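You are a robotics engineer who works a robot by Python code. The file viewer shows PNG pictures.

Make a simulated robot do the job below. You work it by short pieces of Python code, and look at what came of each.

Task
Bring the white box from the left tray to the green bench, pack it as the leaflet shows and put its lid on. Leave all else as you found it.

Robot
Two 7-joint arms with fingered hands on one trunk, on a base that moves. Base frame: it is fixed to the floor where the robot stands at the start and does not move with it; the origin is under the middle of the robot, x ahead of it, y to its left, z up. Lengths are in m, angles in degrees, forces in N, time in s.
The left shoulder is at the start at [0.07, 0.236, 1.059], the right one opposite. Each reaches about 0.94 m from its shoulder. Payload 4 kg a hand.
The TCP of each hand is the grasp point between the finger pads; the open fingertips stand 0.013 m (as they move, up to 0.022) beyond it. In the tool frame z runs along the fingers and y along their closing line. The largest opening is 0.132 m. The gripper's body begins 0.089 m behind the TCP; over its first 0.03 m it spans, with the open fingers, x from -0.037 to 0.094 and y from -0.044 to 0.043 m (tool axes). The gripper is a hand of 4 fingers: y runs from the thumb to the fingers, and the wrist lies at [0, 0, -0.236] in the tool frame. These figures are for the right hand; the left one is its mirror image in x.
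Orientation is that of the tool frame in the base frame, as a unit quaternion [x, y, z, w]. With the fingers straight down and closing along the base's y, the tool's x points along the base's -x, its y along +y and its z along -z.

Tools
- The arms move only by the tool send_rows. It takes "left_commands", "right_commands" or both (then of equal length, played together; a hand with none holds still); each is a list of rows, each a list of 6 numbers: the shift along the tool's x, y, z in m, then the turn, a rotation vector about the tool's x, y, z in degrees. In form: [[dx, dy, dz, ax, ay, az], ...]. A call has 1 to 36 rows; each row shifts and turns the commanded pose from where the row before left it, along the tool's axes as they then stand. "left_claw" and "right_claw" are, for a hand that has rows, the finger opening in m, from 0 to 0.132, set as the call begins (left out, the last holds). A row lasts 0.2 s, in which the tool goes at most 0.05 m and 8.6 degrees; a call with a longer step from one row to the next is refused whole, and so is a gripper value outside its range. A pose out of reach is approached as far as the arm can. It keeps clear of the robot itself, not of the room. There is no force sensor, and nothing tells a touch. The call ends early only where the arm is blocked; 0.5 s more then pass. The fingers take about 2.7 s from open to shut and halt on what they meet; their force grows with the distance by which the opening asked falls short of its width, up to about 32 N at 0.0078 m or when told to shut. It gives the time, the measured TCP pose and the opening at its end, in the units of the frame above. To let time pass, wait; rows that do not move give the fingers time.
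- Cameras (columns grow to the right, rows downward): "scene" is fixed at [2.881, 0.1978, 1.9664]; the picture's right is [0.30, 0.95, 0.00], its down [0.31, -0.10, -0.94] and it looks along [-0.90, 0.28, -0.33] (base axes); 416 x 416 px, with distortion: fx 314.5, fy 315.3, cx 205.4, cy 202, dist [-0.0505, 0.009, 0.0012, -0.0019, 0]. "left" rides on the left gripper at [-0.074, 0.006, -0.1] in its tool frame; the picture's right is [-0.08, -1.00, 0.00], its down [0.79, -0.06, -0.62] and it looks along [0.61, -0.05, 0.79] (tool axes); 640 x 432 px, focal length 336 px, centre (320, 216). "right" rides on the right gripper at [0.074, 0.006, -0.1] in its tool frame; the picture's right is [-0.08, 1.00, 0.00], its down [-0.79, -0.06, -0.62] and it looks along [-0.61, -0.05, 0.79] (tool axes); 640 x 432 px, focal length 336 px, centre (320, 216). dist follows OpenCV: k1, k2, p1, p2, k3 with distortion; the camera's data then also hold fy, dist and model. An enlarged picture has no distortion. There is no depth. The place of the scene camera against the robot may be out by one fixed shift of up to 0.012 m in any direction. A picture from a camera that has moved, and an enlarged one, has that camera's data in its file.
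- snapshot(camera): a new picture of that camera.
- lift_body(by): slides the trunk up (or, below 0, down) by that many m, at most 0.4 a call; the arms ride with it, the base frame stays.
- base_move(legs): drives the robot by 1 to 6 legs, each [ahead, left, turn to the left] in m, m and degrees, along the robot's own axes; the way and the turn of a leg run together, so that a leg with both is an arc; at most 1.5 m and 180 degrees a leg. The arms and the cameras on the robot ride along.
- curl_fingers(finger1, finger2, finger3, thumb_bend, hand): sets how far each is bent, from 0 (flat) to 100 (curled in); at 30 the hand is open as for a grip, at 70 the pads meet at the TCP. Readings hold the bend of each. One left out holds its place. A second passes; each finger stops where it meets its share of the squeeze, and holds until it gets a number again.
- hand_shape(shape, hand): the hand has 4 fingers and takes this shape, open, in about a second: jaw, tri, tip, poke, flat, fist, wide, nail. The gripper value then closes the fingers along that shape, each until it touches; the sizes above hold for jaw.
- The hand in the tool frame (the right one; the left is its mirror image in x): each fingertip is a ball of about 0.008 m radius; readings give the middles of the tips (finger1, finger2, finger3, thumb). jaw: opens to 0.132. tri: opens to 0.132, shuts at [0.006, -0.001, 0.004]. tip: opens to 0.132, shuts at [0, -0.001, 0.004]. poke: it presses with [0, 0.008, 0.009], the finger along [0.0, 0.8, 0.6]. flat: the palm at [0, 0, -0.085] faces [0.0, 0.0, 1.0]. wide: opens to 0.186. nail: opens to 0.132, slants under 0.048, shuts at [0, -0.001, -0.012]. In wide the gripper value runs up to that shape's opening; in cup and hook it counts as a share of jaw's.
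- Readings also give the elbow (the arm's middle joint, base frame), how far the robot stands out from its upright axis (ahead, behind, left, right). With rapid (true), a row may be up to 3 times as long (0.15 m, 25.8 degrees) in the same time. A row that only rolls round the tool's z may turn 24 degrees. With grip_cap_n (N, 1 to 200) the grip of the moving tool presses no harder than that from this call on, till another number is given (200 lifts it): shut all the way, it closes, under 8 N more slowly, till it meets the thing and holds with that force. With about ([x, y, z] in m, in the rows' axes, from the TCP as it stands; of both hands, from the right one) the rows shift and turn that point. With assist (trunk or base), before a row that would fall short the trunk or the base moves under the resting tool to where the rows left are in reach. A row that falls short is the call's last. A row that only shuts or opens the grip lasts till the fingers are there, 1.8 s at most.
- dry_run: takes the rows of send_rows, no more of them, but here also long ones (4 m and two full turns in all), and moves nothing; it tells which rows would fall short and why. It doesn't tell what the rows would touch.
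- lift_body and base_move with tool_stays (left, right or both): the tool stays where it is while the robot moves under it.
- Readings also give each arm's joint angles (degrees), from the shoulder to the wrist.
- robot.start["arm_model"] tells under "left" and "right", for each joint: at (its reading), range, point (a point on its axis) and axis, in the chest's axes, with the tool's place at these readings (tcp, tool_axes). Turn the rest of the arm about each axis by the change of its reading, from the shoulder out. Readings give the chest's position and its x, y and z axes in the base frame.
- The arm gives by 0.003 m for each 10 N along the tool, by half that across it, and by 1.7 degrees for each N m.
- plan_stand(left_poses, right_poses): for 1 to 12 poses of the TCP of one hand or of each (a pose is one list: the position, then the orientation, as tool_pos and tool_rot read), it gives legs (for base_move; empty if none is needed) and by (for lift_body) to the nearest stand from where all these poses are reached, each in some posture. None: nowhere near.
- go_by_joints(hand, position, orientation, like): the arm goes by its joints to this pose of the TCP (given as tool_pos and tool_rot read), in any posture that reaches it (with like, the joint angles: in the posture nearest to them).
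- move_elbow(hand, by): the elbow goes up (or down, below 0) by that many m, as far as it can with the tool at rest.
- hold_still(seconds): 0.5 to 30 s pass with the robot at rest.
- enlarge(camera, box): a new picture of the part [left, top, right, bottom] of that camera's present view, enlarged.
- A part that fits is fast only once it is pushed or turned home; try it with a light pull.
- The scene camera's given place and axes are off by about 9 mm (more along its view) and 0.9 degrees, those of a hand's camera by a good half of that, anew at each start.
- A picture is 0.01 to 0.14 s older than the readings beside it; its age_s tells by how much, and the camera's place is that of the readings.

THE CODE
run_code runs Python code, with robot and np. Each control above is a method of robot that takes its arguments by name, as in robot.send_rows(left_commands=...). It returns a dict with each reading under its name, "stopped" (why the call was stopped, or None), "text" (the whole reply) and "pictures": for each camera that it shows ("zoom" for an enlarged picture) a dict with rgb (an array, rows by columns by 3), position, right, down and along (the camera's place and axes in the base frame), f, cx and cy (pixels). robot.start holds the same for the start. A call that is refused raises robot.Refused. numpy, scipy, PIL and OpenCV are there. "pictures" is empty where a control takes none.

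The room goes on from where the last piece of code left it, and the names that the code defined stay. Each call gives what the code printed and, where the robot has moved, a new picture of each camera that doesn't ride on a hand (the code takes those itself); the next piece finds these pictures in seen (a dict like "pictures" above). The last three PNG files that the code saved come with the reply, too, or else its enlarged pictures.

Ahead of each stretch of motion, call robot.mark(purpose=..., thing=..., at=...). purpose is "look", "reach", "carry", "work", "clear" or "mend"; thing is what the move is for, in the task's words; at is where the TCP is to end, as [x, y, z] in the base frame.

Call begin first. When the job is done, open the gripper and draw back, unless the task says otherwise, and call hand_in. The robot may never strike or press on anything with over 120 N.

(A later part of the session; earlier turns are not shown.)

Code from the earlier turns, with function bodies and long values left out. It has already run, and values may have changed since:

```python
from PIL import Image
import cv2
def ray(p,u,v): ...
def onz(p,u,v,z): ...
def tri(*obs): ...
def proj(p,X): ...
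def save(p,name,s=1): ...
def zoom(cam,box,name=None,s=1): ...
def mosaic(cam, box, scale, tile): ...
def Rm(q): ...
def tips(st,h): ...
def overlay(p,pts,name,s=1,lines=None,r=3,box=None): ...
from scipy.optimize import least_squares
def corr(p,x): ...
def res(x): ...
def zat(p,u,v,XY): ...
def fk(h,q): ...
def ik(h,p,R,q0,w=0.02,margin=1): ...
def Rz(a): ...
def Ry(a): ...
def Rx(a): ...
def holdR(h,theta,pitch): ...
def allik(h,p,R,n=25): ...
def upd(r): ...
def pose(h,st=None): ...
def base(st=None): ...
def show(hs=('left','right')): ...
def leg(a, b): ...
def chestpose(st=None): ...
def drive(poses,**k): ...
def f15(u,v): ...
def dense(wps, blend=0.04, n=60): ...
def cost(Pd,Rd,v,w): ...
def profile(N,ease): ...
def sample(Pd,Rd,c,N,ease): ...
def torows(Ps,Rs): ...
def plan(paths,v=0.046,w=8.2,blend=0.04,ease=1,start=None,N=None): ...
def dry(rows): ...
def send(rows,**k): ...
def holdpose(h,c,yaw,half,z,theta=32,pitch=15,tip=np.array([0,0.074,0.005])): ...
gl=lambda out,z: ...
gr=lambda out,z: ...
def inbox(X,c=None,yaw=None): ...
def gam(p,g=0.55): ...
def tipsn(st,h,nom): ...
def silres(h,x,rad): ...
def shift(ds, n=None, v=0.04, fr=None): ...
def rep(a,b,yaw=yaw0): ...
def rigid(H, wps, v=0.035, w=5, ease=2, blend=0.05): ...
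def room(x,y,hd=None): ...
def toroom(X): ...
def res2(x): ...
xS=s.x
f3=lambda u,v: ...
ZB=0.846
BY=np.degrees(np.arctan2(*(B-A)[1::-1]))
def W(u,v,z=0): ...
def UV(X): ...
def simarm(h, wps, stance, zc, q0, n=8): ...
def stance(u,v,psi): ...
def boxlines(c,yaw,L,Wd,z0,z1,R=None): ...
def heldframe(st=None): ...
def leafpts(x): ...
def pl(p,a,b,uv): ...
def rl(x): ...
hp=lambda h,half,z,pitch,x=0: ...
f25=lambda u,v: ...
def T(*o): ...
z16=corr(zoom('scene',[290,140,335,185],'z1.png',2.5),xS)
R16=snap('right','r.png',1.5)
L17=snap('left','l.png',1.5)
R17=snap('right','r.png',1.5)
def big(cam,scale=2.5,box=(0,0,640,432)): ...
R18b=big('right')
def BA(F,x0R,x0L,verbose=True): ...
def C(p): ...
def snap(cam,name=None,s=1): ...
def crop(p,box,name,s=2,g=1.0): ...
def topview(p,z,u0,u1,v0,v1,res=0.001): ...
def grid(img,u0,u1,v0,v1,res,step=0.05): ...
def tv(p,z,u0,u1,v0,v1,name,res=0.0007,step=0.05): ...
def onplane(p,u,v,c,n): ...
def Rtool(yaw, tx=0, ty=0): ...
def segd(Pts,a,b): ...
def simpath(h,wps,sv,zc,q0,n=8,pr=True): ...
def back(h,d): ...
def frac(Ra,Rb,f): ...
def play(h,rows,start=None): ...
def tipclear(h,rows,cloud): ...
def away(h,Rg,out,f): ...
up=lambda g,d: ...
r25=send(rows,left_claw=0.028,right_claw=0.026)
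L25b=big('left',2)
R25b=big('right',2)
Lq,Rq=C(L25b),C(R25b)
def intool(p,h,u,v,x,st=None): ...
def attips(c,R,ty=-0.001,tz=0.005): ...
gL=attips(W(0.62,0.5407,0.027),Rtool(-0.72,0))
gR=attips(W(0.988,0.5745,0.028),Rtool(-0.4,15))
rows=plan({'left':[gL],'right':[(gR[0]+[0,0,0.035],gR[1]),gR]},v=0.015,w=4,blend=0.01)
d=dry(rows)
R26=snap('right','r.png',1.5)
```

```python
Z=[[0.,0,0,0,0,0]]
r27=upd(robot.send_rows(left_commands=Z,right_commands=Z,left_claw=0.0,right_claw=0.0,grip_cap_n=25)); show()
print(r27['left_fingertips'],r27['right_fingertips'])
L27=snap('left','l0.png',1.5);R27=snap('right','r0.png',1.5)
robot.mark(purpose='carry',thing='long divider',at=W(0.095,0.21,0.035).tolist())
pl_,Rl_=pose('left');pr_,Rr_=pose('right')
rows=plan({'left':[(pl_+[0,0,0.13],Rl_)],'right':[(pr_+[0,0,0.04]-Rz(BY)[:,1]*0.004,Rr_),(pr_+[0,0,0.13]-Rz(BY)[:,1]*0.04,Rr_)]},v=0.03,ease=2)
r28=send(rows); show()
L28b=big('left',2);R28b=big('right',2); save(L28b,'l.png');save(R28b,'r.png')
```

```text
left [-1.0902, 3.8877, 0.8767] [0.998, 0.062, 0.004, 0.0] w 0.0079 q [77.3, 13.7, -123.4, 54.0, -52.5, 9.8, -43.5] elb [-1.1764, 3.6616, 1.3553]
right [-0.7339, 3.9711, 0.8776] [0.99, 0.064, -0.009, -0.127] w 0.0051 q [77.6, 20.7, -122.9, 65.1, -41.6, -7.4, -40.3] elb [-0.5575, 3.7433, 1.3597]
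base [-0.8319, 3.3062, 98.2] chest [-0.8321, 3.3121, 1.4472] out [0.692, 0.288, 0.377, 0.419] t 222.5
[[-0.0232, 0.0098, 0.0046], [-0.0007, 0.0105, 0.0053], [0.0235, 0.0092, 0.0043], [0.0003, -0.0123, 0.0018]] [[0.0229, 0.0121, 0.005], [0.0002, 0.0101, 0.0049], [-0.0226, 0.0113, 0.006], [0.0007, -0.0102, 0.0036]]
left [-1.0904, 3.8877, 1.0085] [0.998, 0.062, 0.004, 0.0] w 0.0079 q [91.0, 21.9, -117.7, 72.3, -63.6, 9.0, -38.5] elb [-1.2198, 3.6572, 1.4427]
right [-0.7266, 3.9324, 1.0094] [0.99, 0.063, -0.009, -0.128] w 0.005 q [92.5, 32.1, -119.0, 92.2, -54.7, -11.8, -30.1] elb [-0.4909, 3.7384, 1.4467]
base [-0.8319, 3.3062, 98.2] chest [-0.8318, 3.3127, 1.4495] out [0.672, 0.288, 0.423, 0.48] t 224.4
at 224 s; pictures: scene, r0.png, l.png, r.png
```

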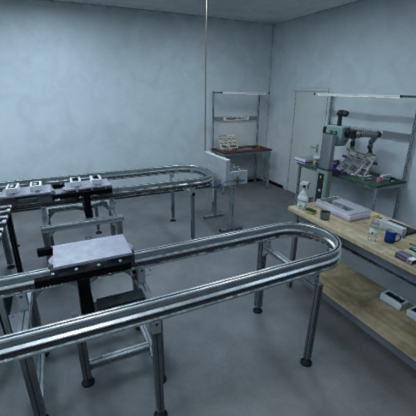

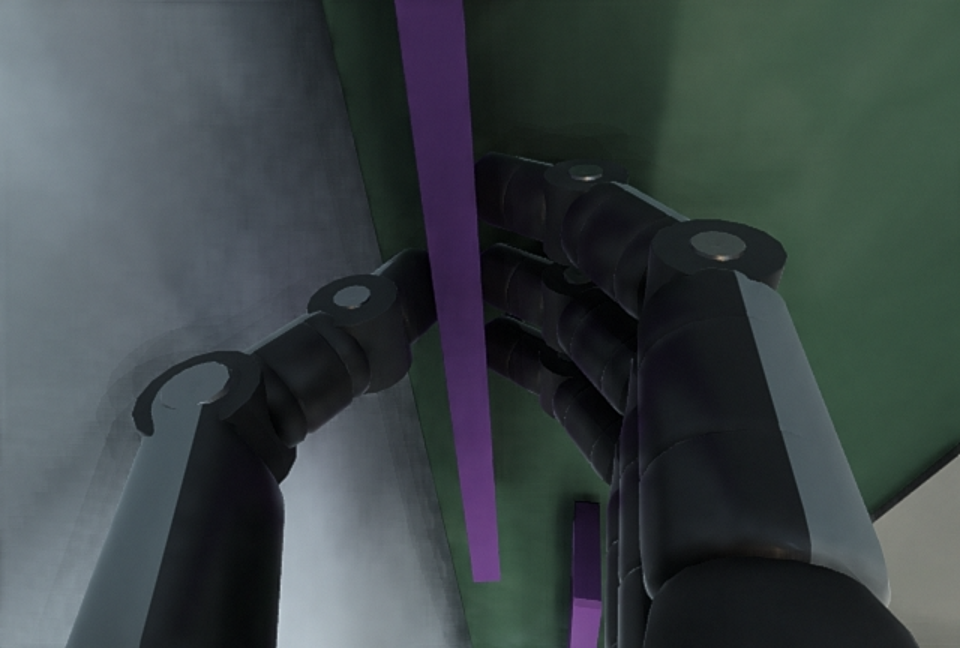

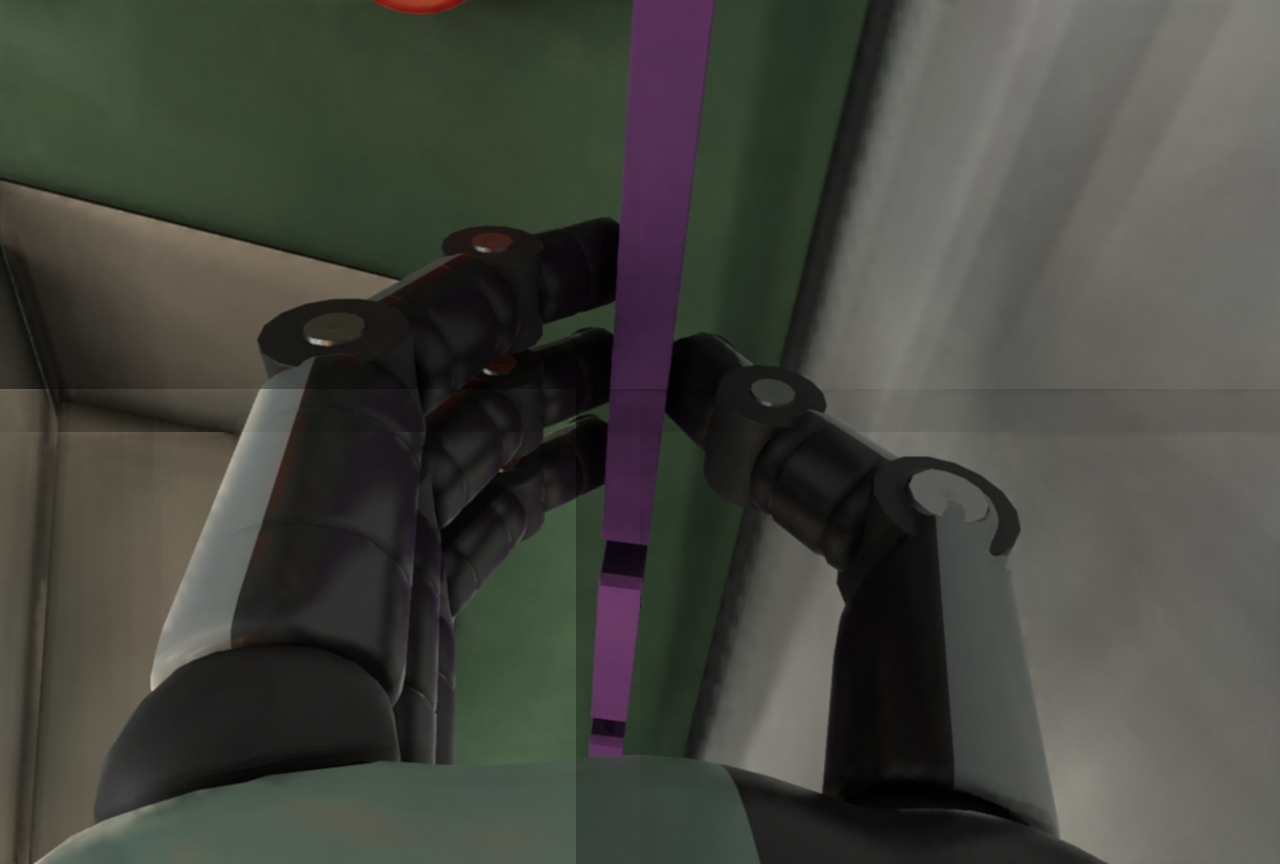

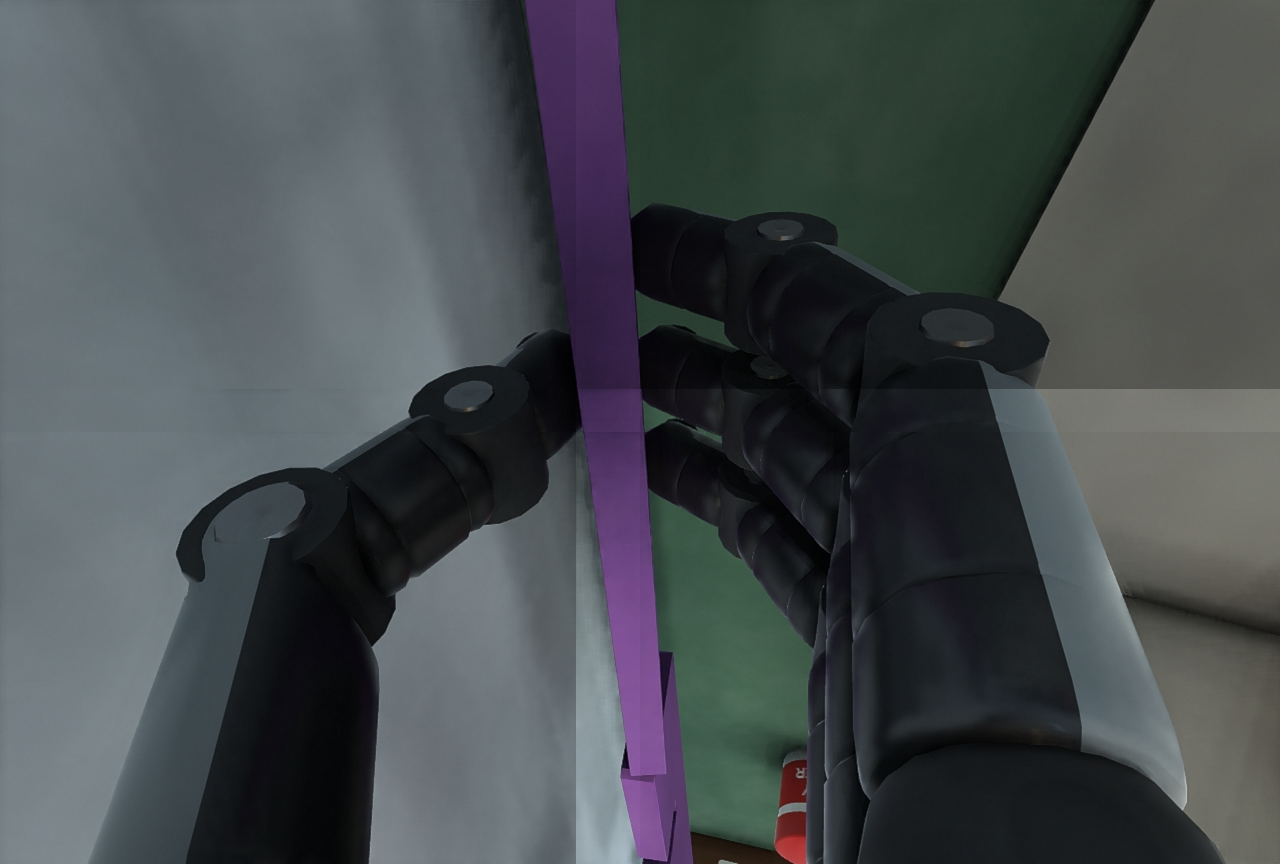

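```python
a=cv2.resize(np.asarray(L27['rgb']).astype(np.uint8),(1280,864),interpolation=cv2.INTER_CUBIC); b=L28b['rgb']
Image.fromarray(np.hstack([gam({'rgb':a[:,500:800]},0.6),gam({'rgb':b[:,500:800]},0.6)])).save('a.png')
zz=zoom('right',[280,310,380,432]); Image.fromarray(gam(zz,0.6)).resize((1280,864)).save('b.png')
Rq=C(R28b); print(UV(pose('left')[0]),UV(pose('right')[0]))
print(UV(onz(Rq,621,768,ZB+0.0425+0.132)),UV(onz(Rq,648,775,ZB+0.0425+0.132)))
```

```text
[0.6226 0.5391 0.1625] [0.9891 0.5334 0.1634]
[0.8672 0.5425 0.1745] [0.8667 0.5346 0.1745]
at 224 s; pictures: a.png, b.png
```

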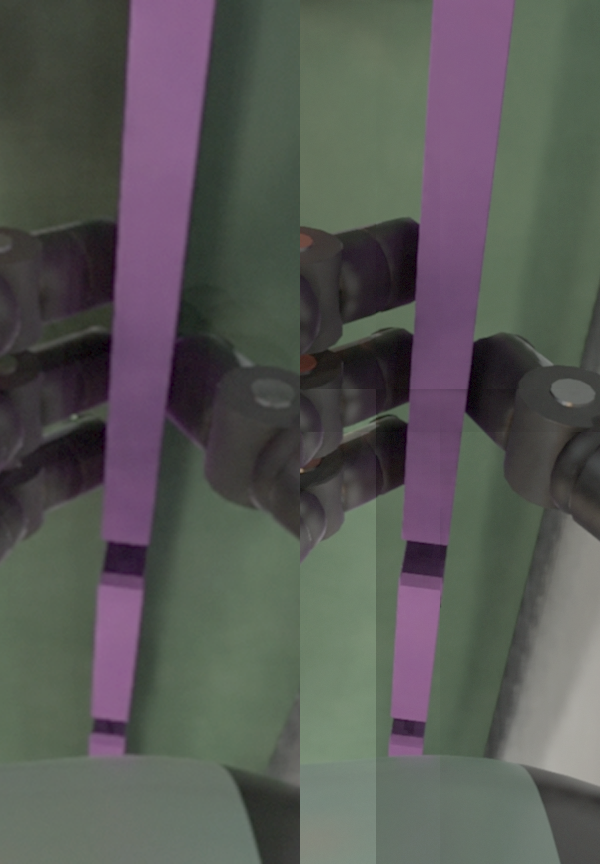

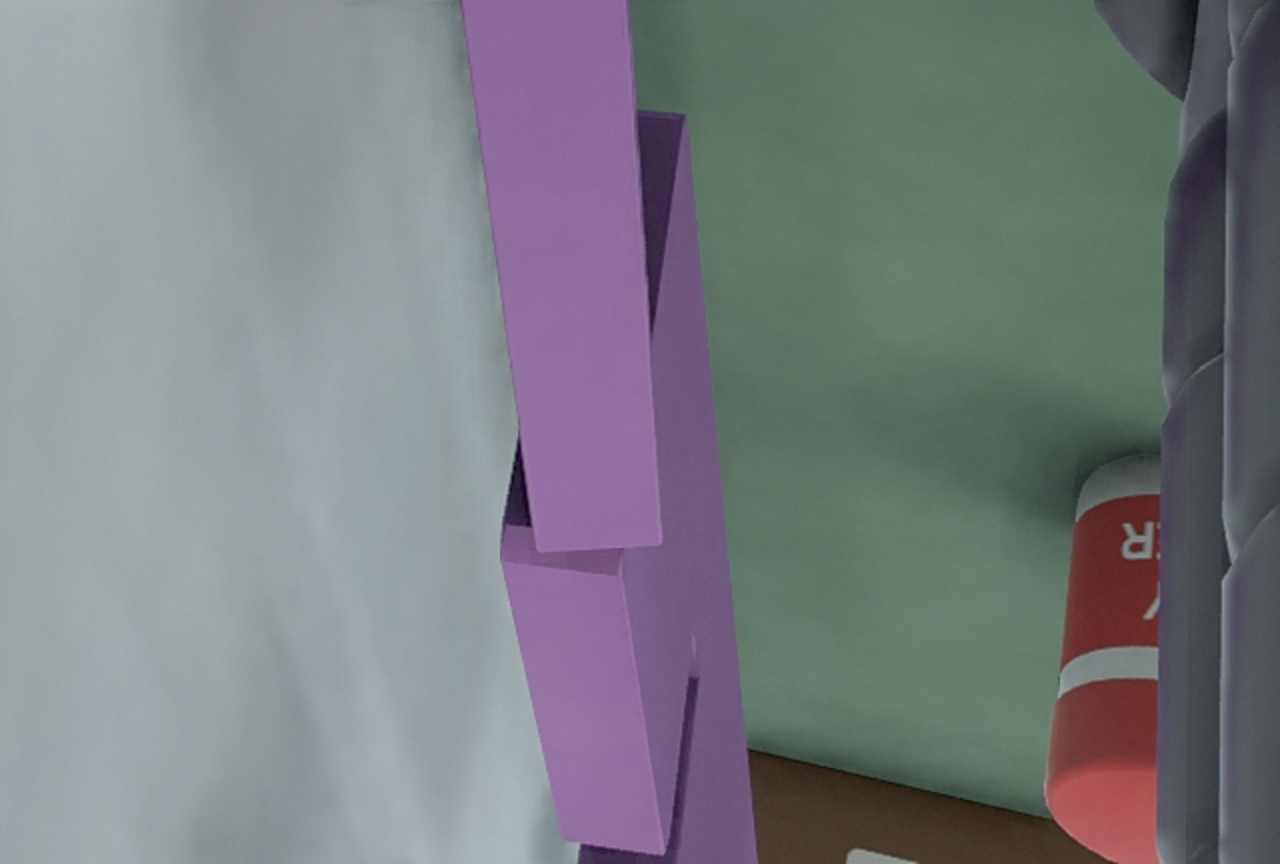

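```python
zz['cam']='right'; zq=C(zz); f2=lambda u,v:((u+.5)/2-.5,(v+.5)/2-.5)
eu=Rz(BY)[:,0]
for nm,uv,uu in [('bot front',(686,115),0.8665),('top front',(620,575),0.8645),('top back',(501,561),0.8645),('slot top front',(665,853),0.808)]:
    print(nm,UV(onplane(zq,*f2(*uv),W(uu,0,0),eu)))
Lq=C(L28b)
def toolray(p,h,u,v,st=None):
    P_,R_=pose(h,st); o,d=ray(p,u,v); return R_.T@(o-P_),R_.T@d
def toolz(p,h,u,v,z,st=None):
    o,d=toolray(p,h,u,v,st); return o+d*(z-o[2])/d[2]
for z in (-0.011,-0.012): print([toolz(Lq,'left',u,v,z) for u,v in [(634,0),(713,0),(603,541),(649,543),(599,586),(641,587),(592,719),(627,720)]])
print([toolz(Rq,'right',u,v,-0.011) for u,v in [(525,0),(614,0),(630,776),(665,774)]])
print(toolray(Lq,'left',0,0)[0],toolray(Rq,'right',0,0)[0])
```

```text
bot front [0.8665 0.5365 0.1341]
top front [0.8645 0.5328 0.1751]
top back [0.8645 0.5424 0.1761]
slot top front [0.808  0.5329 0.1746]
[array([-0.0696,  0.0053, -0.011 ]), array([-0.0704, -0.0046, -0.011 ]), array([ 0.0294,  0.0051, -0.011 ]), array([ 0.0293, -0.0049, -0.011 ]), array([ 0.0445,  0.0054, -0.011 ]), array([ 0.0441, -0.0043, -0.011 ]), array([ 0.1025,  0.0051, -0.011 ]), array([ 0.1023, -0.0048, -0.011 ])]
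[array([-0.0697,  0.0053, -0.012 ]), array([-0.0704, -0.0045, -0.012 ]), array([ 0.0284,  0.0051, -0.012 ]), array([ 0.0282, -0.0048, -0.012 ]), array([ 0.0433,  0.0054, -0.012 ]), array([ 0.0429, -0.0042, -0.012 ]), array([ 0.1007,  0.0051, -0.012 ]), array([ 0.1005, -0.0047, -0.012 ])]
[array([ 0.0633, -0.0038, -0.011 ]), array([ 0.0625,  0.0064, -0.011 ]), array([-0.1217, -0.0077, -0.011 ]), array([-0.1212,  0.0022, -0.011 ])]
[-0.0787  0.0052 -0.1114] [ 0.07    0.0102 -0.1022]
at 224 s; pictures: none, as the robot has not moved
```

```python
pl_,Rl_=pose('left')
r29=send(plan({'left':[(pl_-eu*0.04-Rz(BY)[:,1]*0.02,Rl_)]},v=0.025))
r30=drive([stance(0.42,-0.09,90),stance(0.28,-0.25,90)]); show()
print(UV(pose('left')[0]),UV(pose('right')[0]),UV(base()[:2]))
L30b=big('left',2);R30b=big('right',2); save(L30b,'l.png');save(R30b,'r.png')
sv=chestpose()
q=simpath('left',[(W(0.096,0.25,0.13),Rtool(-80)),(W(0.096,0.25,0.033),Rtool(-90)),(W(0.2,0.2,0.16),Rtool(-50)),(W(0.53,0.128,0.12),Rtool(0)),(W(0.53,0.128,0.032),Rtool(0)),(W(0.5,0.128,0.14),Rtool(0)),(W(0.012,0.19,0.13),Rtool(80)),(W(0.012,0.19,0.033),Rtool(90))],sv,1.45,r30['left_joint angles'])
q=simpath('right',[(W(0.6,0.28,0.3),Rtool(0,0,35)),(W(0.054,0.21,0.13),Rtool(0)),(W(0.054,0.21,0.033),Rtool(0)),(W(0.054,0.07,0.033),Rtool(0))],sv,1.45,r30['right_joint angles'])
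```

```text
legs [[-0.02, 0.38, -0.19], [-0.16, 0.14, 0.0]]
left [-1.6196, 3.6092, 1.0101] [0.998, 0.065, 0.003, 0.0] w 0.0084 q [92.0, 29.0, -118.0, 79.0, -63.3, 6.8, -39.7] elb [-1.7496, 3.3811, 1.4456]
right [-1.2182, 3.6798, 1.009] [0.99, 0.065, -0.01, -0.128] w 0.0046 q [92.4, 32.1, -119.0, 92.1, -54.7, -11.7, -30.2] elb [-0.981, 3.4864, 1.4488]
base [-1.316, 3.0567, 98.5] chest [-1.3201, 3.0602, 1.4501] out [0.652, 0.288, 0.465, 0.479] t 237.2
[0.0601 0.3359 0.1641] [0.4674 0.3507 0.163 ] [ 0.2849 -0.253   0.    ]
   left [  96.   27. -132.   98.  -51.    1. -101.] err 0.0 elb [-0.09  0.14  0.62] j5 [0.1  0.25 0.44] j6 [0.1  0.25 0.37] leaf clr 0.529
   left [  86.   21. -136.   86.  -42.   -1. -115.] err 0.0 elb [-0.06  0.15  0.56] j5 [0.1  0.25 0.35] j6 [0.1  0.25 0.27] leaf clr 0.518
   left [  93.   19. -119.  105.  -62.   -4.  -56.] err 0.0 elb [-0.04  0.16  0.61] j5 [0.2  0.21 0.47] j6 [0.2 0.2 0.4] leaf clr 0.441
   left [ 58. -22. -85.  59. -80. -33. -16.] err 23.0 elb [0.2  0.09 0.44] j5 [0.47 0.16 0.42] j6 [0.49 0.12 0.35] leaf clr 0.192
   left [ 20. -22. -55.  58. -24. -82. -99.] err 23.1 elb [ 0.2  -0.06  0.32] j5 [0.43 0.1  0.27] j6 [0.51 0.11 0.27] leaf clr 0.164
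   left [  19.  -22.  -59.   77.   21. -105. -139.] err 15.4 elb [ 0.2  -0.06  0.31] j5 [0.45 0.07 0.36] j6 [0.5  0.12 0.38] leaf clr 0.168
   left [   1.   11.   -9.  112.   29. -114. -118.] err 0.1 elb [-0.02 -0.15  0.26] j5 [0.03 0.12 0.33] j6 [0.01 0.19 0.37] leaf clr 0.248
   left [  -2.    4.   -6.   99.   33.  -98. -117.] err 0.0 elb [ 0.02 -0.16  0.26] j5 [0.05 0.12 0.26] j6 [0.01 0.19 0.27] leaf clr 0.607
   right [ 104.   66. -116.   91.  -59.   37.  -58.] err 0.0 elb [ 0.82 -0.01  0.63] j5 [0.74 0.26 0.57] j6 [0.74 0.28 0.49] leaf clr 0.115
   right [ 65. -22. -85.  47. -78. -26. -26.] err 18.6 elb [0.35 0.1  0.48] j5 [0.1  0.23 0.44] j6 [0.08 0.2  0.37] leaf clr 0.16
   right [ 32. -22. -48.  45. -39. -73. -90.] err 20.7 elb [0.36 0.01 0.35] j5 [0.16 0.19 0.29] j6 [0.08 0.19 0.27] leaf clr 0.45
   right [  13.  -20.  -57.   67.  -17.  -90. -104.] err 16.5 elb [ 0.37 -0.09  0.3 ] j5 [0.13 0.05 0.27] j6 [0.05 0.07 0.27] leaf clr 0.462
at 237 s; pictures: scene, l.png, r.png
```

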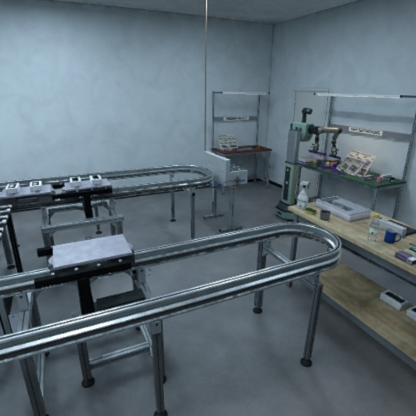

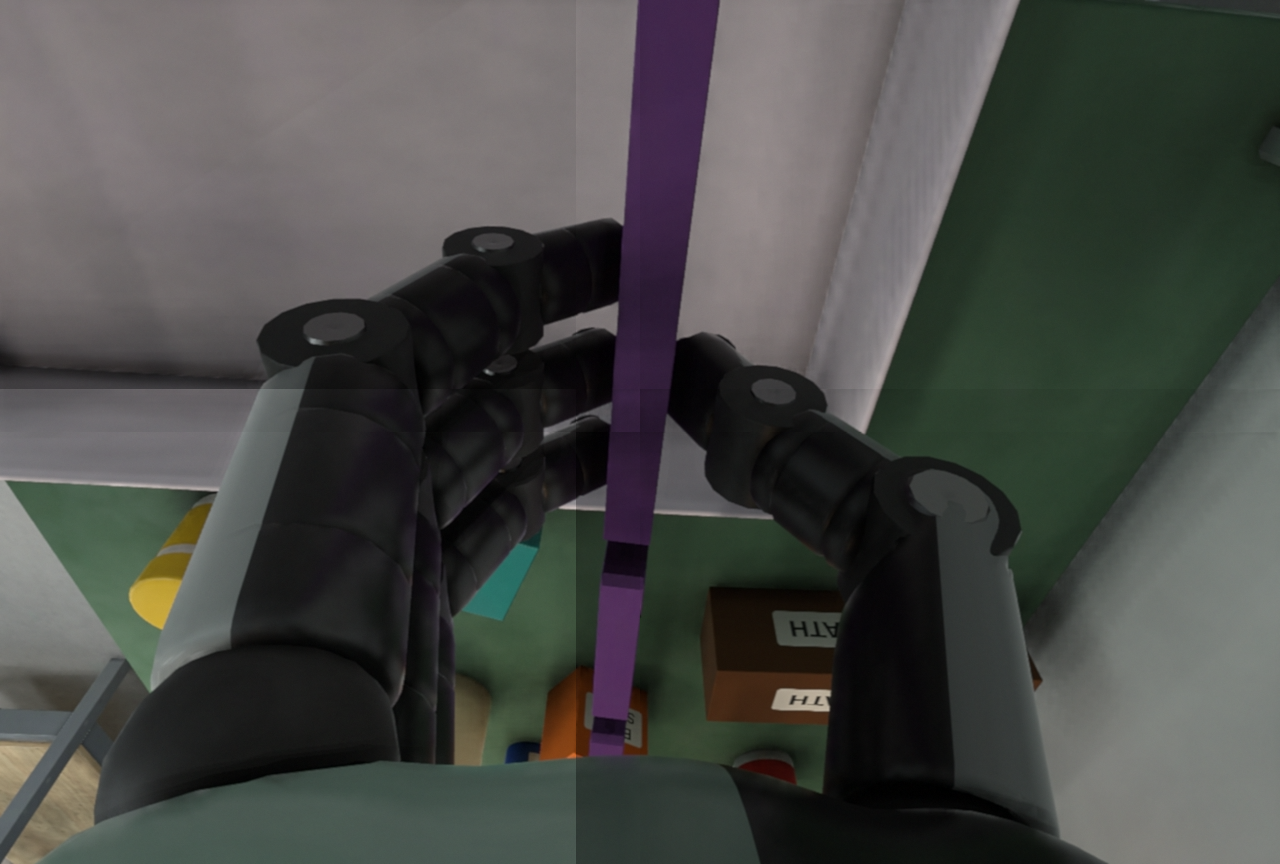

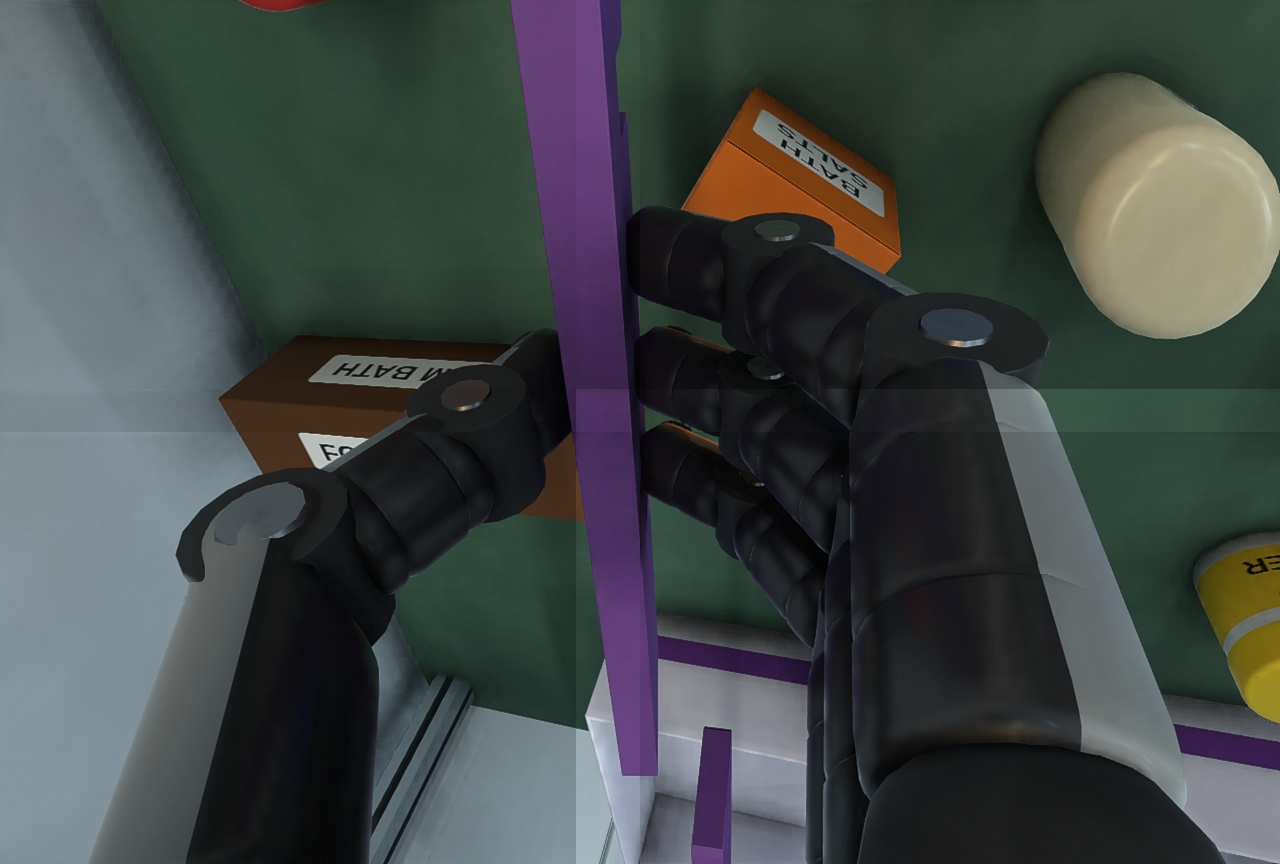

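```python
Lq,Rq=C(L30b),C(R30b); R17c=C(R17);R16c=C(R16);L17c=C(L17)
def boxcorners(x):
    uc,vc,yaw,L,Wd,H=x; R=Rz(BY+yaw); c=W(uc,vc,H)
    return {'fl':c+R@[-Wd/2,-L/2,0],'fr':c+R@[Wd/2,-L/2,0],'br':c+R@[Wd/2,L/2,0],'bl':c+R@[-Wd/2,L/2,0]}
def raydist(p,u,v,X):
    o,d=ray(p,u,v); w=X-o; e=w-(w@d)*d; return [e@np.array(p['right']),e@np.array(p['down'])]
def rayline(p,u,v,a,b):
    o,d=ray(p,u,v); n=np.cross(d,b-a); return (a-o)@n/np.linalg.norm(n)
obsP=[(R17c,f15(183,62),'bl'),(R17c,f15(348,58),'br'),(R17c,f15(213,490),'fr'),(R17c,f15(22,404),'fl'),(R16c,f15(334,243),'fr'),(R16c,f15(186,216),'fl'),(Rq,(586,716),'br'),(z16,f25(113,395),'fl'),(z16,f25(352,457),'fr'),(z16,f25(783,411),'br')]
obsL=[(Lq,(1020,0),'bl','br'),(Lq,(866,432),'bl','br'),(Lq,(8,481),'fr','br'),(Lq,(773,518),'fr','br'),(L17c,f15(0,100),'bl','br'),(L17c,f15(186,84),'bl','br'),(L17c,f15(290,188),'fr','br'),(L17c,f15(441,565),'fr','br')]
def rb(x):
    c=boxcorners(x); r=[]
    for p,uv,k in obsP: r+=list(np.array(raydist(p,*uv,c[k]))*(0.5 if p is z16 else 1))
    for p,uv,a,b in obsL: r.append(rayline(p,*uv,c[a],c[b]))
    return np.array(r)*1000
s=least_squares(rb,[0.054,0.213,0,0.42,0.255,0.08]); print(s.x,s.fun.round(1))
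za=zoom('left',[430,20,537,92]); za['cam']='left'; Image.fromarray(gam(za,0.8)).resize((1280,864)).save('a.png')
zb=zoom('left',[0,200,107,272]); zb['cam']='left'; Image.fromarray(gam(zb,0.8)).resize((1280,864)).save('b.png')
```

```text
[0.0516 0.2175 1.0462 0.4189 0.2633 0.0779] [ -0.6   3.5   4.7   1.4 -21.8  -1.9   1.2   1.5   5.4  -3.7   1.   -2.   -5.6  -1.6  -1.2   0.5   2.3   1.8  -0.1   1.5   1.3  -1.3   2.7  -1.    3.1   1.4
  -1.8   4.6]
at 237 s; pictures: a.png, b.png
```

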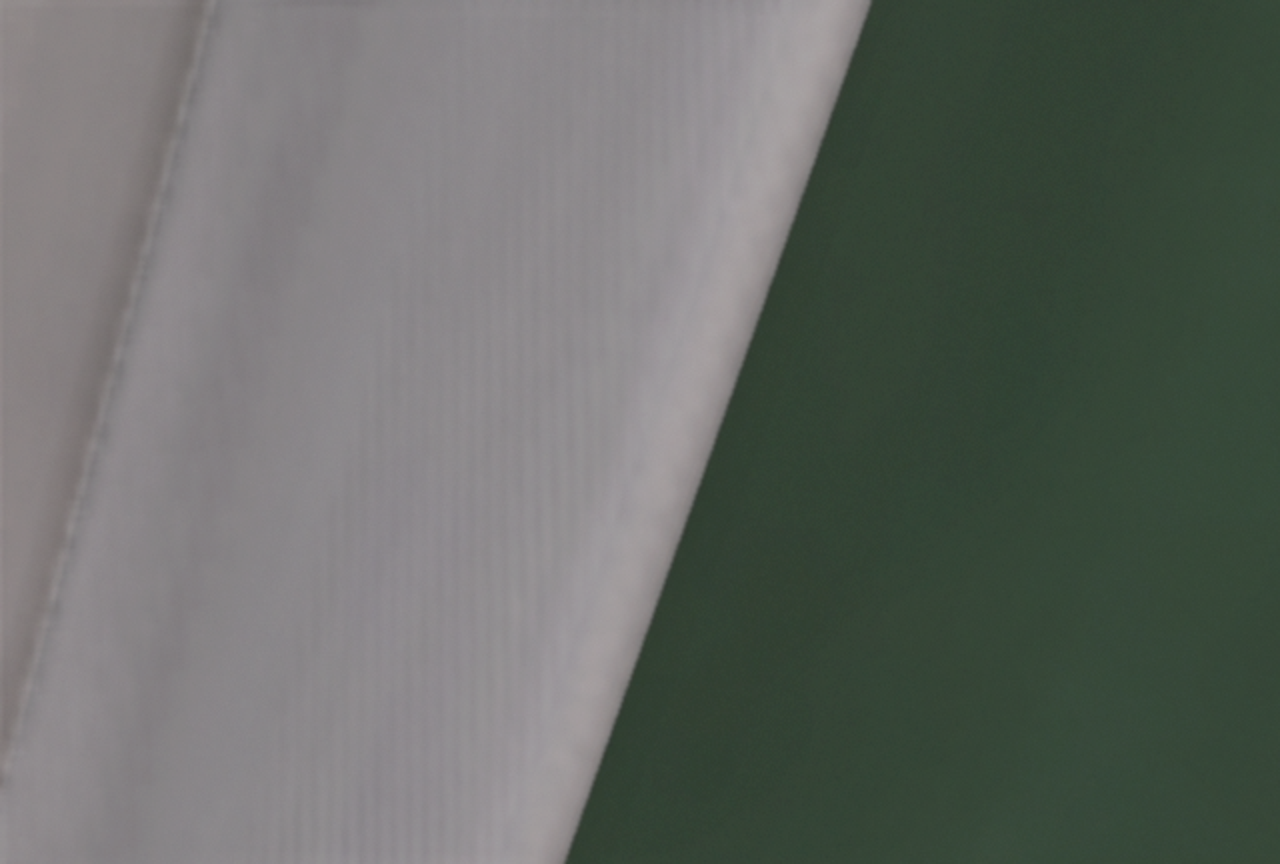

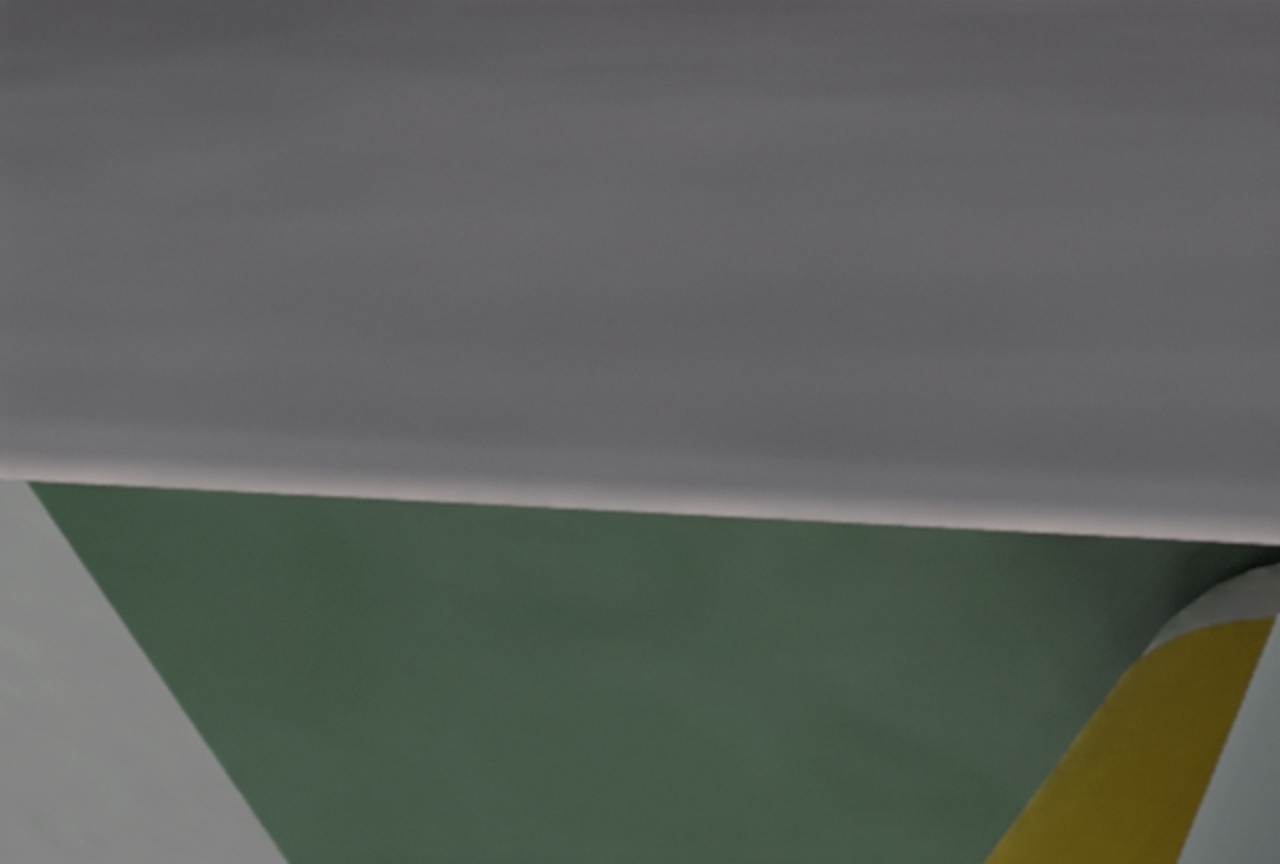

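```python
del obsP[2]
s=least_squares(rb,[0.054,0.213,0,0.42,0.255,0.08],loss='soft_l1'); print(s.x,s.fun.round(1)); BX=s.x
print('floor back',[UV(onz(C(za),*f2(u,v),ZB+0.003)) for u,v in [(215,0),(5,780)]],'top back',[UV(onz(C(za),*f2(u,v),ZB+0.079)) for u,v in [(871,0),(566,862)]])
print('floor right',[UV(onz(Lq,u,v,ZB+0.003)) for u,v in [(20,366),(258,381)]],'top right',[UV(onz(Lq,u,v,ZB+0.079)) for u,v in [(8,481),(773,518)]])
print('R30 bottom right',[UV(onz(Rq,u,v,ZB)) for u,v in [(660,616),(810,637),(1170,697)]],'R17',[UV(onz(R17c,*f15(u,v),ZB)) for u,v in [(388,108),(243,494)]],'R16',UV(onz(R16c,*f15(378,217),ZB)))
print('long2 left end',[UV(onplane(Rq,u,v,pose('left')[0]-eu*0.168,eu)) for u,v in [(705,728),(731,729),(694,850),(725,851)]],UV(pose('left')[0]))
```

```text
[0.0521 0.2166 0.3131 0.4194 0.2556 0.0811] [ 1.5  0.4  1.6  1.4 -0.3  0.8  0.  -0.3 -0.7 -0.8 -4.3  1.7 -0.4 -0.9 -0.6 -0.3 -1.  -0.  -0.1 -1.1  1.3  0.4  1.6  0.9 -2.9  0.2]
floor back [array([0.015 , 0.4245, 0.003 ]), array([0.0603, 0.4243, 0.003 ])] top back [array([0.004 , 0.4268, 0.079 ]), array([0.0406, 0.4268, 0.079 ])]
floor right [array([0.1787, 0.0452, 0.003 ]), array([0.1797, 0.1572, 0.003 ])] top right [array([0.1808, 0.0926, 0.079 ]), array([0.1804, 0.4005, 0.079 ])]
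R30 bottom right [array([ 0.1749,  0.3991, -0.    ]), array([ 0.1792,  0.3043, -0.    ]), array([ 0.1793,  0.1148, -0.    ])] R17 [array([ 0.1667,  0.435 , -0.    ]), array([ 0.1775,  0.0039, -0.    ])] R16 [ 0.1658 -0.0038 -0.    ]
long2 left end [array([-0.1079,  0.3912, -0.0817]), array([-0.1079,  0.366 , -0.0861]), array([-0.1079,  0.3803,  0.0288]), array([-0.1079,  0.3541,  0.0235])] [0.0601 0.3359 0.1641]
at 237 s; pictures: none, as the robot has not moved
```

```python
ev=Rz(BY)[:,1]; R26c=C(R26)
print([UV(onplane(R26c,*f15(u,v),W(0.99,0.5722,0),ev)) for u,v in [(455,46),(460,105),(481,27),(484,85),(489,372),(491,402),(503,360),(465,575),(490,581),(513,487)]])
R18c=C(R18b)
print([UV(onz(R18c,u,v,ZB)) for u,v in [(477,969),(495,976),(614,1021),(636,1029)]])
print([UV(onz(R18c,u,v,ZB+0.0215)) for u,v in [(451,976),(468,982),(592,1031),(612,1039)]])
print([UV(onz(R18c,u,v,ZB+0.0425)) for u,v in [(399,977),(405,1004),(652,1079),(583,1079)]])
crop(R26,(280,0,380,400),'a.png',3,0.6)
```

```text
[array([1.0391, 0.5722, 0.0212]), array([1.0282, 0.5722, 0.022 ]), array([1.0396, 0.5722, 0.001 ]), array([1.0276, 0.5722, 0.0022]), array([0.9511, 0.5722, 0.0214]), array([0.9392, 0.5722, 0.0225]), array([0.9415, 0.5722, 0.0049]), array([0.909 , 0.5722, 0.0633]), array([0.8692, 0.5722, 0.0456]), array([0.8694, 0.5722, 0.0052])]
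[array([ 0.792 ,  0.0304, -0.    ]), array([ 0.8045,  0.0304, -0.    ]), array([ 0.8803,  0.0308, -0.    ]), array([ 0.8931,  0.031 , -0.    ])]
[array([0.7946, 0.0313, 0.0215]), array([0.806 , 0.0316, 0.0215]), array([0.8826, 0.0318, 0.0215]), array([0.8939, 0.0317, 0.0215])]
[array([0.7815, 0.0308, 0.0425]), array([0.7896, 0.0209, 0.0425]), array([0.929 , 0.0317, 0.0425]), array([0.8963, 0.0214, 0.0425])]
at 237 s; pictures: a.png
```

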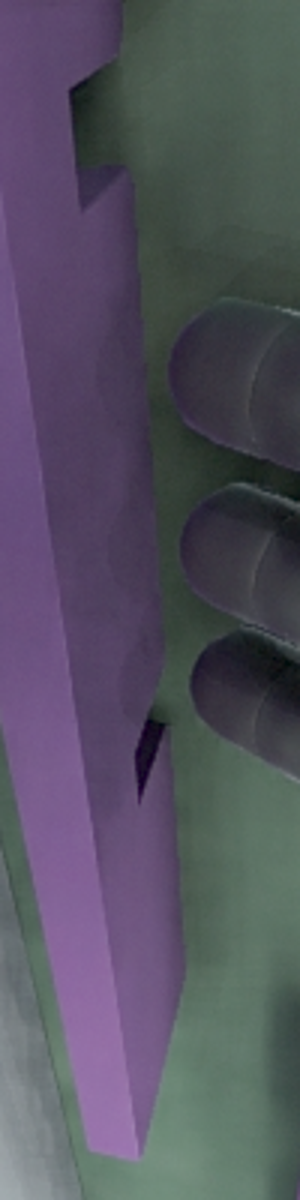

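```python
def T4(p,R):
    M=np.eye(4);M[:3,:3]=R;M[:3,3]=p;return M
def un(M): return M[:3,3].copy(),M[:3,:3].copy()
def obj(u,v,z,yaw): return T4(W(u,v,z),Rz(BY+yaw))
G=np.linalg.inv(obj(0.6617,0.5402,0,-0.72))@T4(*pose('left',r27)); print(G[:3,3])
G[1,3]=-0.002
uc,vc,byaw=0.052,0.2166,0.2
def rowpose(du,z,dyaw,dv=0,yaw0=-90):
    c=np.array([uc,vc,0])+Rz(byaw)@[du,dv,0]; return obj(c[0],c[1],z,yaw0+byaw+dyaw)
tg=un(rowpose(0.044,0.095,10)@G); print(UV(tg[0]))
rows=plan({'left':[tg]}); d=dry(rows)
robot.mark(purpose='carry',thing='long divider',at=un(rowpose(0.044,0.003,0)@G)[0].tolist())
r31=send(rows); show(['left']); print(UV(pose('left')[0]))
L31b=big('left',2);R31b=big('right',2); save(L31b,'l.png');save(R31b,'r.png')
```

```text
[-0.0389 -0.0016  0.0307]
[0.0871 0.2547 0.1257]
11 rows: every row is in reach
left fingertips at the last pose, as now bent (base frame): [[-1.596, 3.552, 0.966], [-1.589, 3.53, 0.966], [-1.582, 3.508, 0.966], [-1.569, 3.536, 0.969]]
left [-1.5816, 3.5335, 0.9716] [0.808, -0.589, 0.005, 0.002] w 0.0084 q [94.0, 29.5, -127.2, 96.0, -54.6, 0.3, -105.2] elb [-1.7539, 3.3788, 1.4519]
base [-1.316, 3.0568, 98.5] chest [-1.3189, 3.06, 1.448] out [0.652, 0.288, 0.467, 0.48] t 239.8
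[0.0874 0.2557 0.1256]
at 240 s; pictures: scene, l.png, r.png
```

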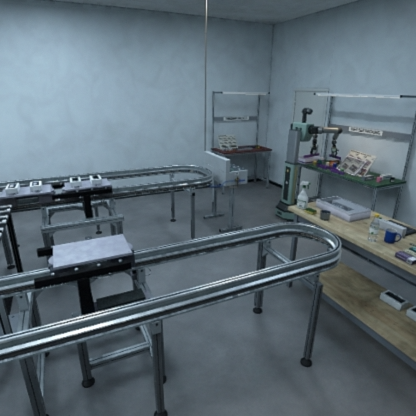

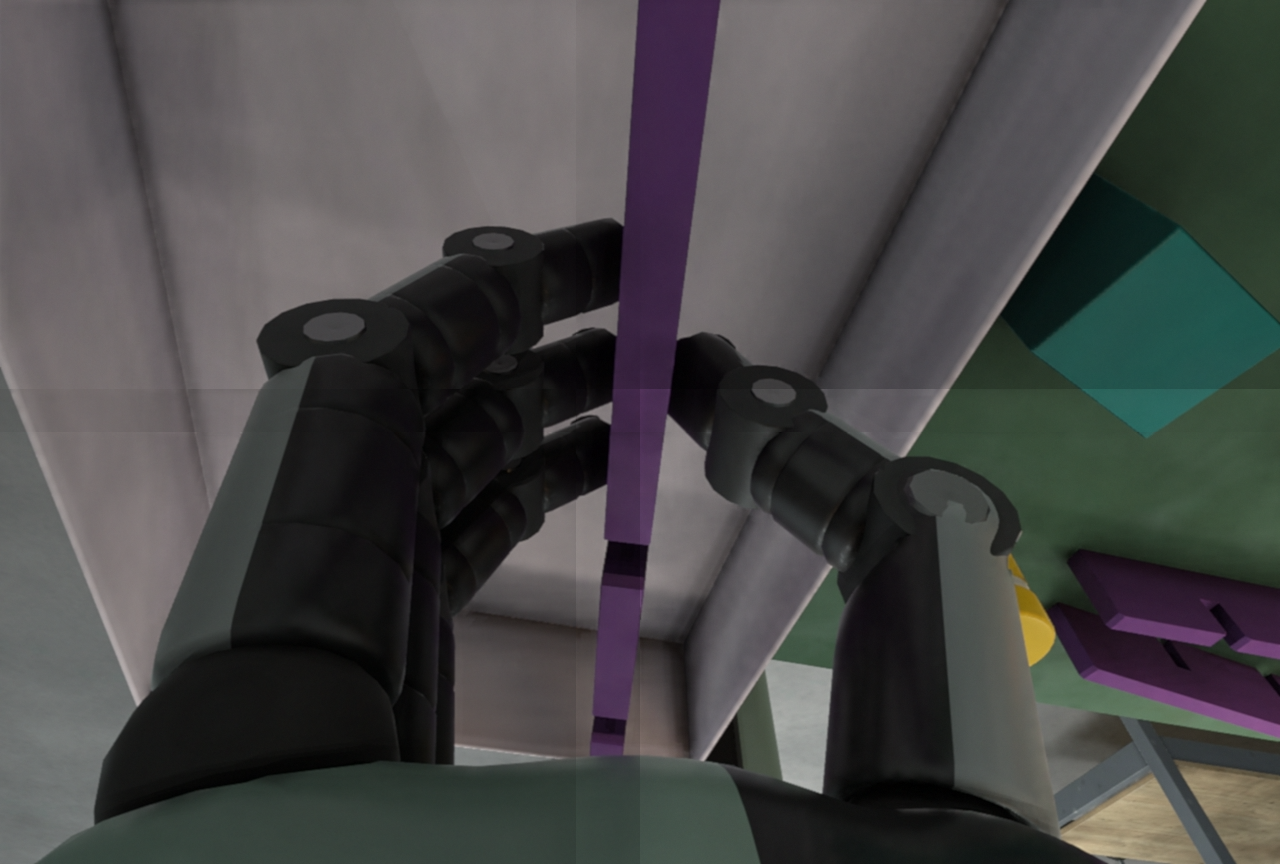

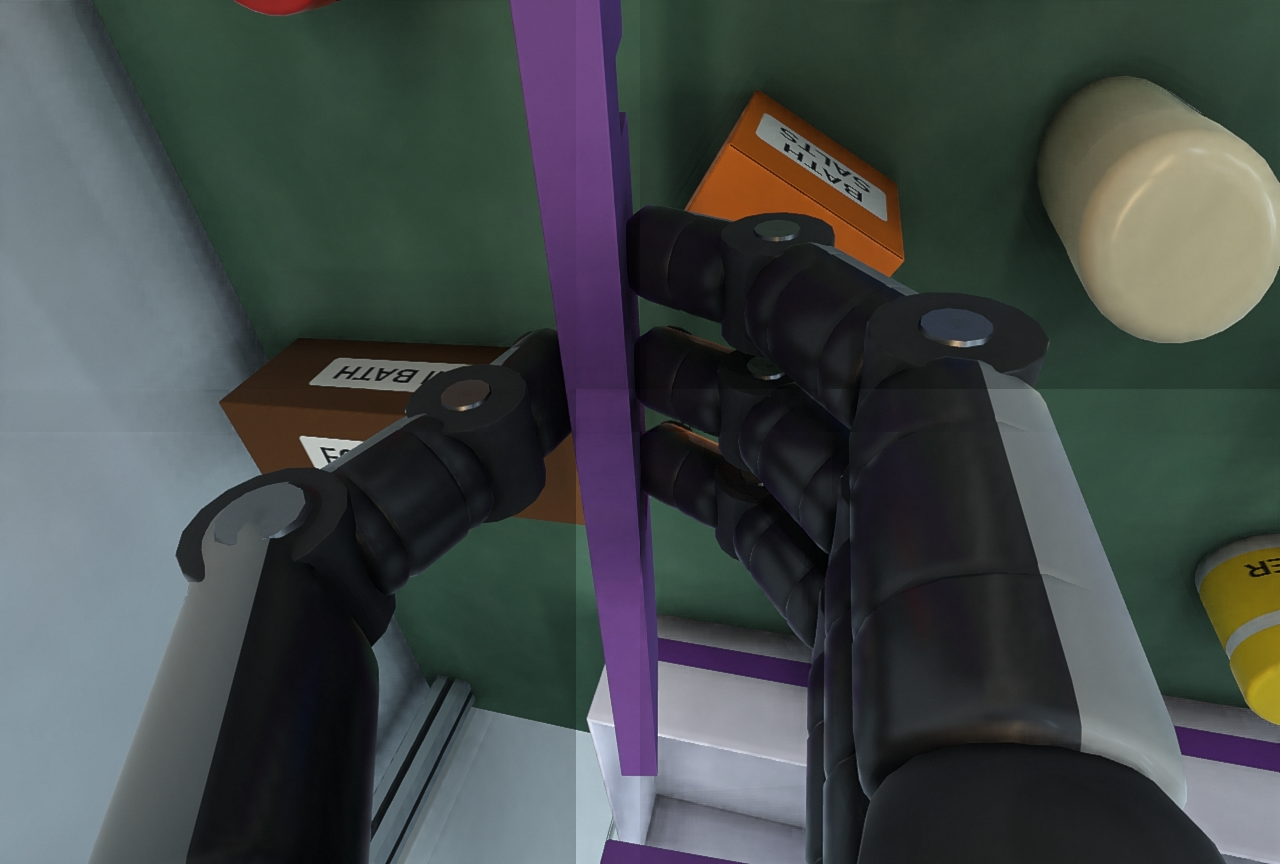

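```python
Lq,Rq=C(L31b),C(R31b)
for z in (0.002,0.004): print('floor L',[UV(onz(Lq,u,v,ZB+z))[:2] for u,v in [(111,0),(208,490)]],'R',[UV(onz(Lq,u,v,ZB+z))[:2] for u,v in [(1008,0),(822,385),(686,643)]],'front',[UV(onz(Lq,u,v,ZB+z))[:2] for u,v in [(470,613),(686,643)]])
for z in (0.079,0.081): print('top L',[UV(onz(Lq,u,v,ZB+z))[:2] for u,v in [(0,370),(134,702)]],'R',[UV(onz(Lq,u,v,ZB+z))[:2] for u,v in [(1205,0),(905,457),(704,761)]],'front',[UV(onz(Lq,u,v,ZB+z))[:2] for u,v in [(457,748),(545,756)]])
Dv=T4(*pose('left'))@np.linalg.inv(G)
ends=[(Dv@[s*0.206,0,z,1])[:3] for s in(-1,1) for z in (0,0.0425)]; print([UV(e) for e in ends], proj(Rq,np.array(ends)))
print('back end seen',UV(onplane(Rq,607,840,ends[0],eu)),UV(onplane(Rq,601,863,ends[0],eu)),'box br',UV(onz(Rq,587,719,ZB+0.080)))
```

```text
floor L [array([-0.0763,  0.2696]), array([-0.0767,  0.0653])] R [array([0.1799, 0.3343]), array([0.1827, 0.1937]), array([0.18  , 0.0026])] front [array([0.0534, 0.0001]), array([0.18  , 0.0026])]
floor L [array([-0.0751,  0.2701]), array([-0.0755,  0.0676])] R [array([0.1789, 0.3343]), array([0.1817, 0.1948]), array([0.179 , 0.0054])] front [array([0.0536, 0.003 ]), array([0.179 , 0.0054])]
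top L [array([-0.0784,  0.1871]), array([-0.0783,  0.0085])] R [array([0.1813, 0.3426]), array([0.1811, 0.2201]), array([0.1801, 0.0189])] front [array([0.0623, 0.0021]), array([0.1042, 0.0047])]
top L [array([-0.0765,  0.1889]), array([-0.0764,  0.0126])] R [array([0.1799, 0.3425]), array([0.1797, 0.2215]), array([0.1787, 0.0229])] front [array([0.0624, 0.0063]), array([0.1037, 0.0089])]
[array([0.0605, 0.4206, 0.0945]), array([0.0603, 0.4207, 0.137 ]), array([0.1319, 0.0148, 0.0955]), array([0.1318, 0.0149, 0.138 ])] [[ 609.439   839.7461]
 [ 589.0301  913.9965]
 [1472.7975 1001.9015]
 [1545.7728 1137.3928]]
back end seen [0.0605 0.4221 0.095 ] [0.0605 0.4219 0.1088] box br [0.1831 0.424  0.08  ]
at 240 s; pictures: none, as the robot has not moved
```

```python
uc,vc,byaw=0.0517,0.2155,0.0
rows=plan({'left':[un(rowpose(0.044,0.09,10,-0.0005)@G),un(rowpose(0.044,0.055,10,-0.0005)@G),un(rowpose(0.044,0.009,0)@G)]},v=0.015,w=2.5,blend=0.005)
r32=send(rows); show(['left']); print(UV(pose('left')[0]),UV(un(rowpose(0.044,0.009,0)@G)[0]))
L32b=big('left',2); save(L32b,'l.png'); R32=snap('right','r.png',1.5)
Dv=T4(*pose('left'))@np.linalg.inv(G); print([UV((Dv@[s*0.206,0,z,1])[:3]) for s in(-1,1) for z in (0,0.0425)])
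```

```text
left [-1.5751, 3.5332, 0.8865] [0.757, -0.654, 0.001, 0.001] w 0.0079 q [80.1, 26.2, -124.0, 83.6, -51.0, -4.9, -121.6] elb [-1.7365, 3.3791, 1.379]
base [-1.316, 3.0568, 98.5] chest [-1.3203, 3.0604, 1.4517] out [0.651, 0.288, 0.45, 0.479] t 241.9
[0.0938 0.2545 0.0405] [0.0937 0.2544 0.0397]
[array([0.0943, 0.4218, 0.0107]), array([0.0942, 0.4216, 0.0532]), array([0.098 , 0.0098, 0.0085]), array([0.098 , 0.0096, 0.051 ])]
at 242 s; pictures: scene, l.png, r.png
```

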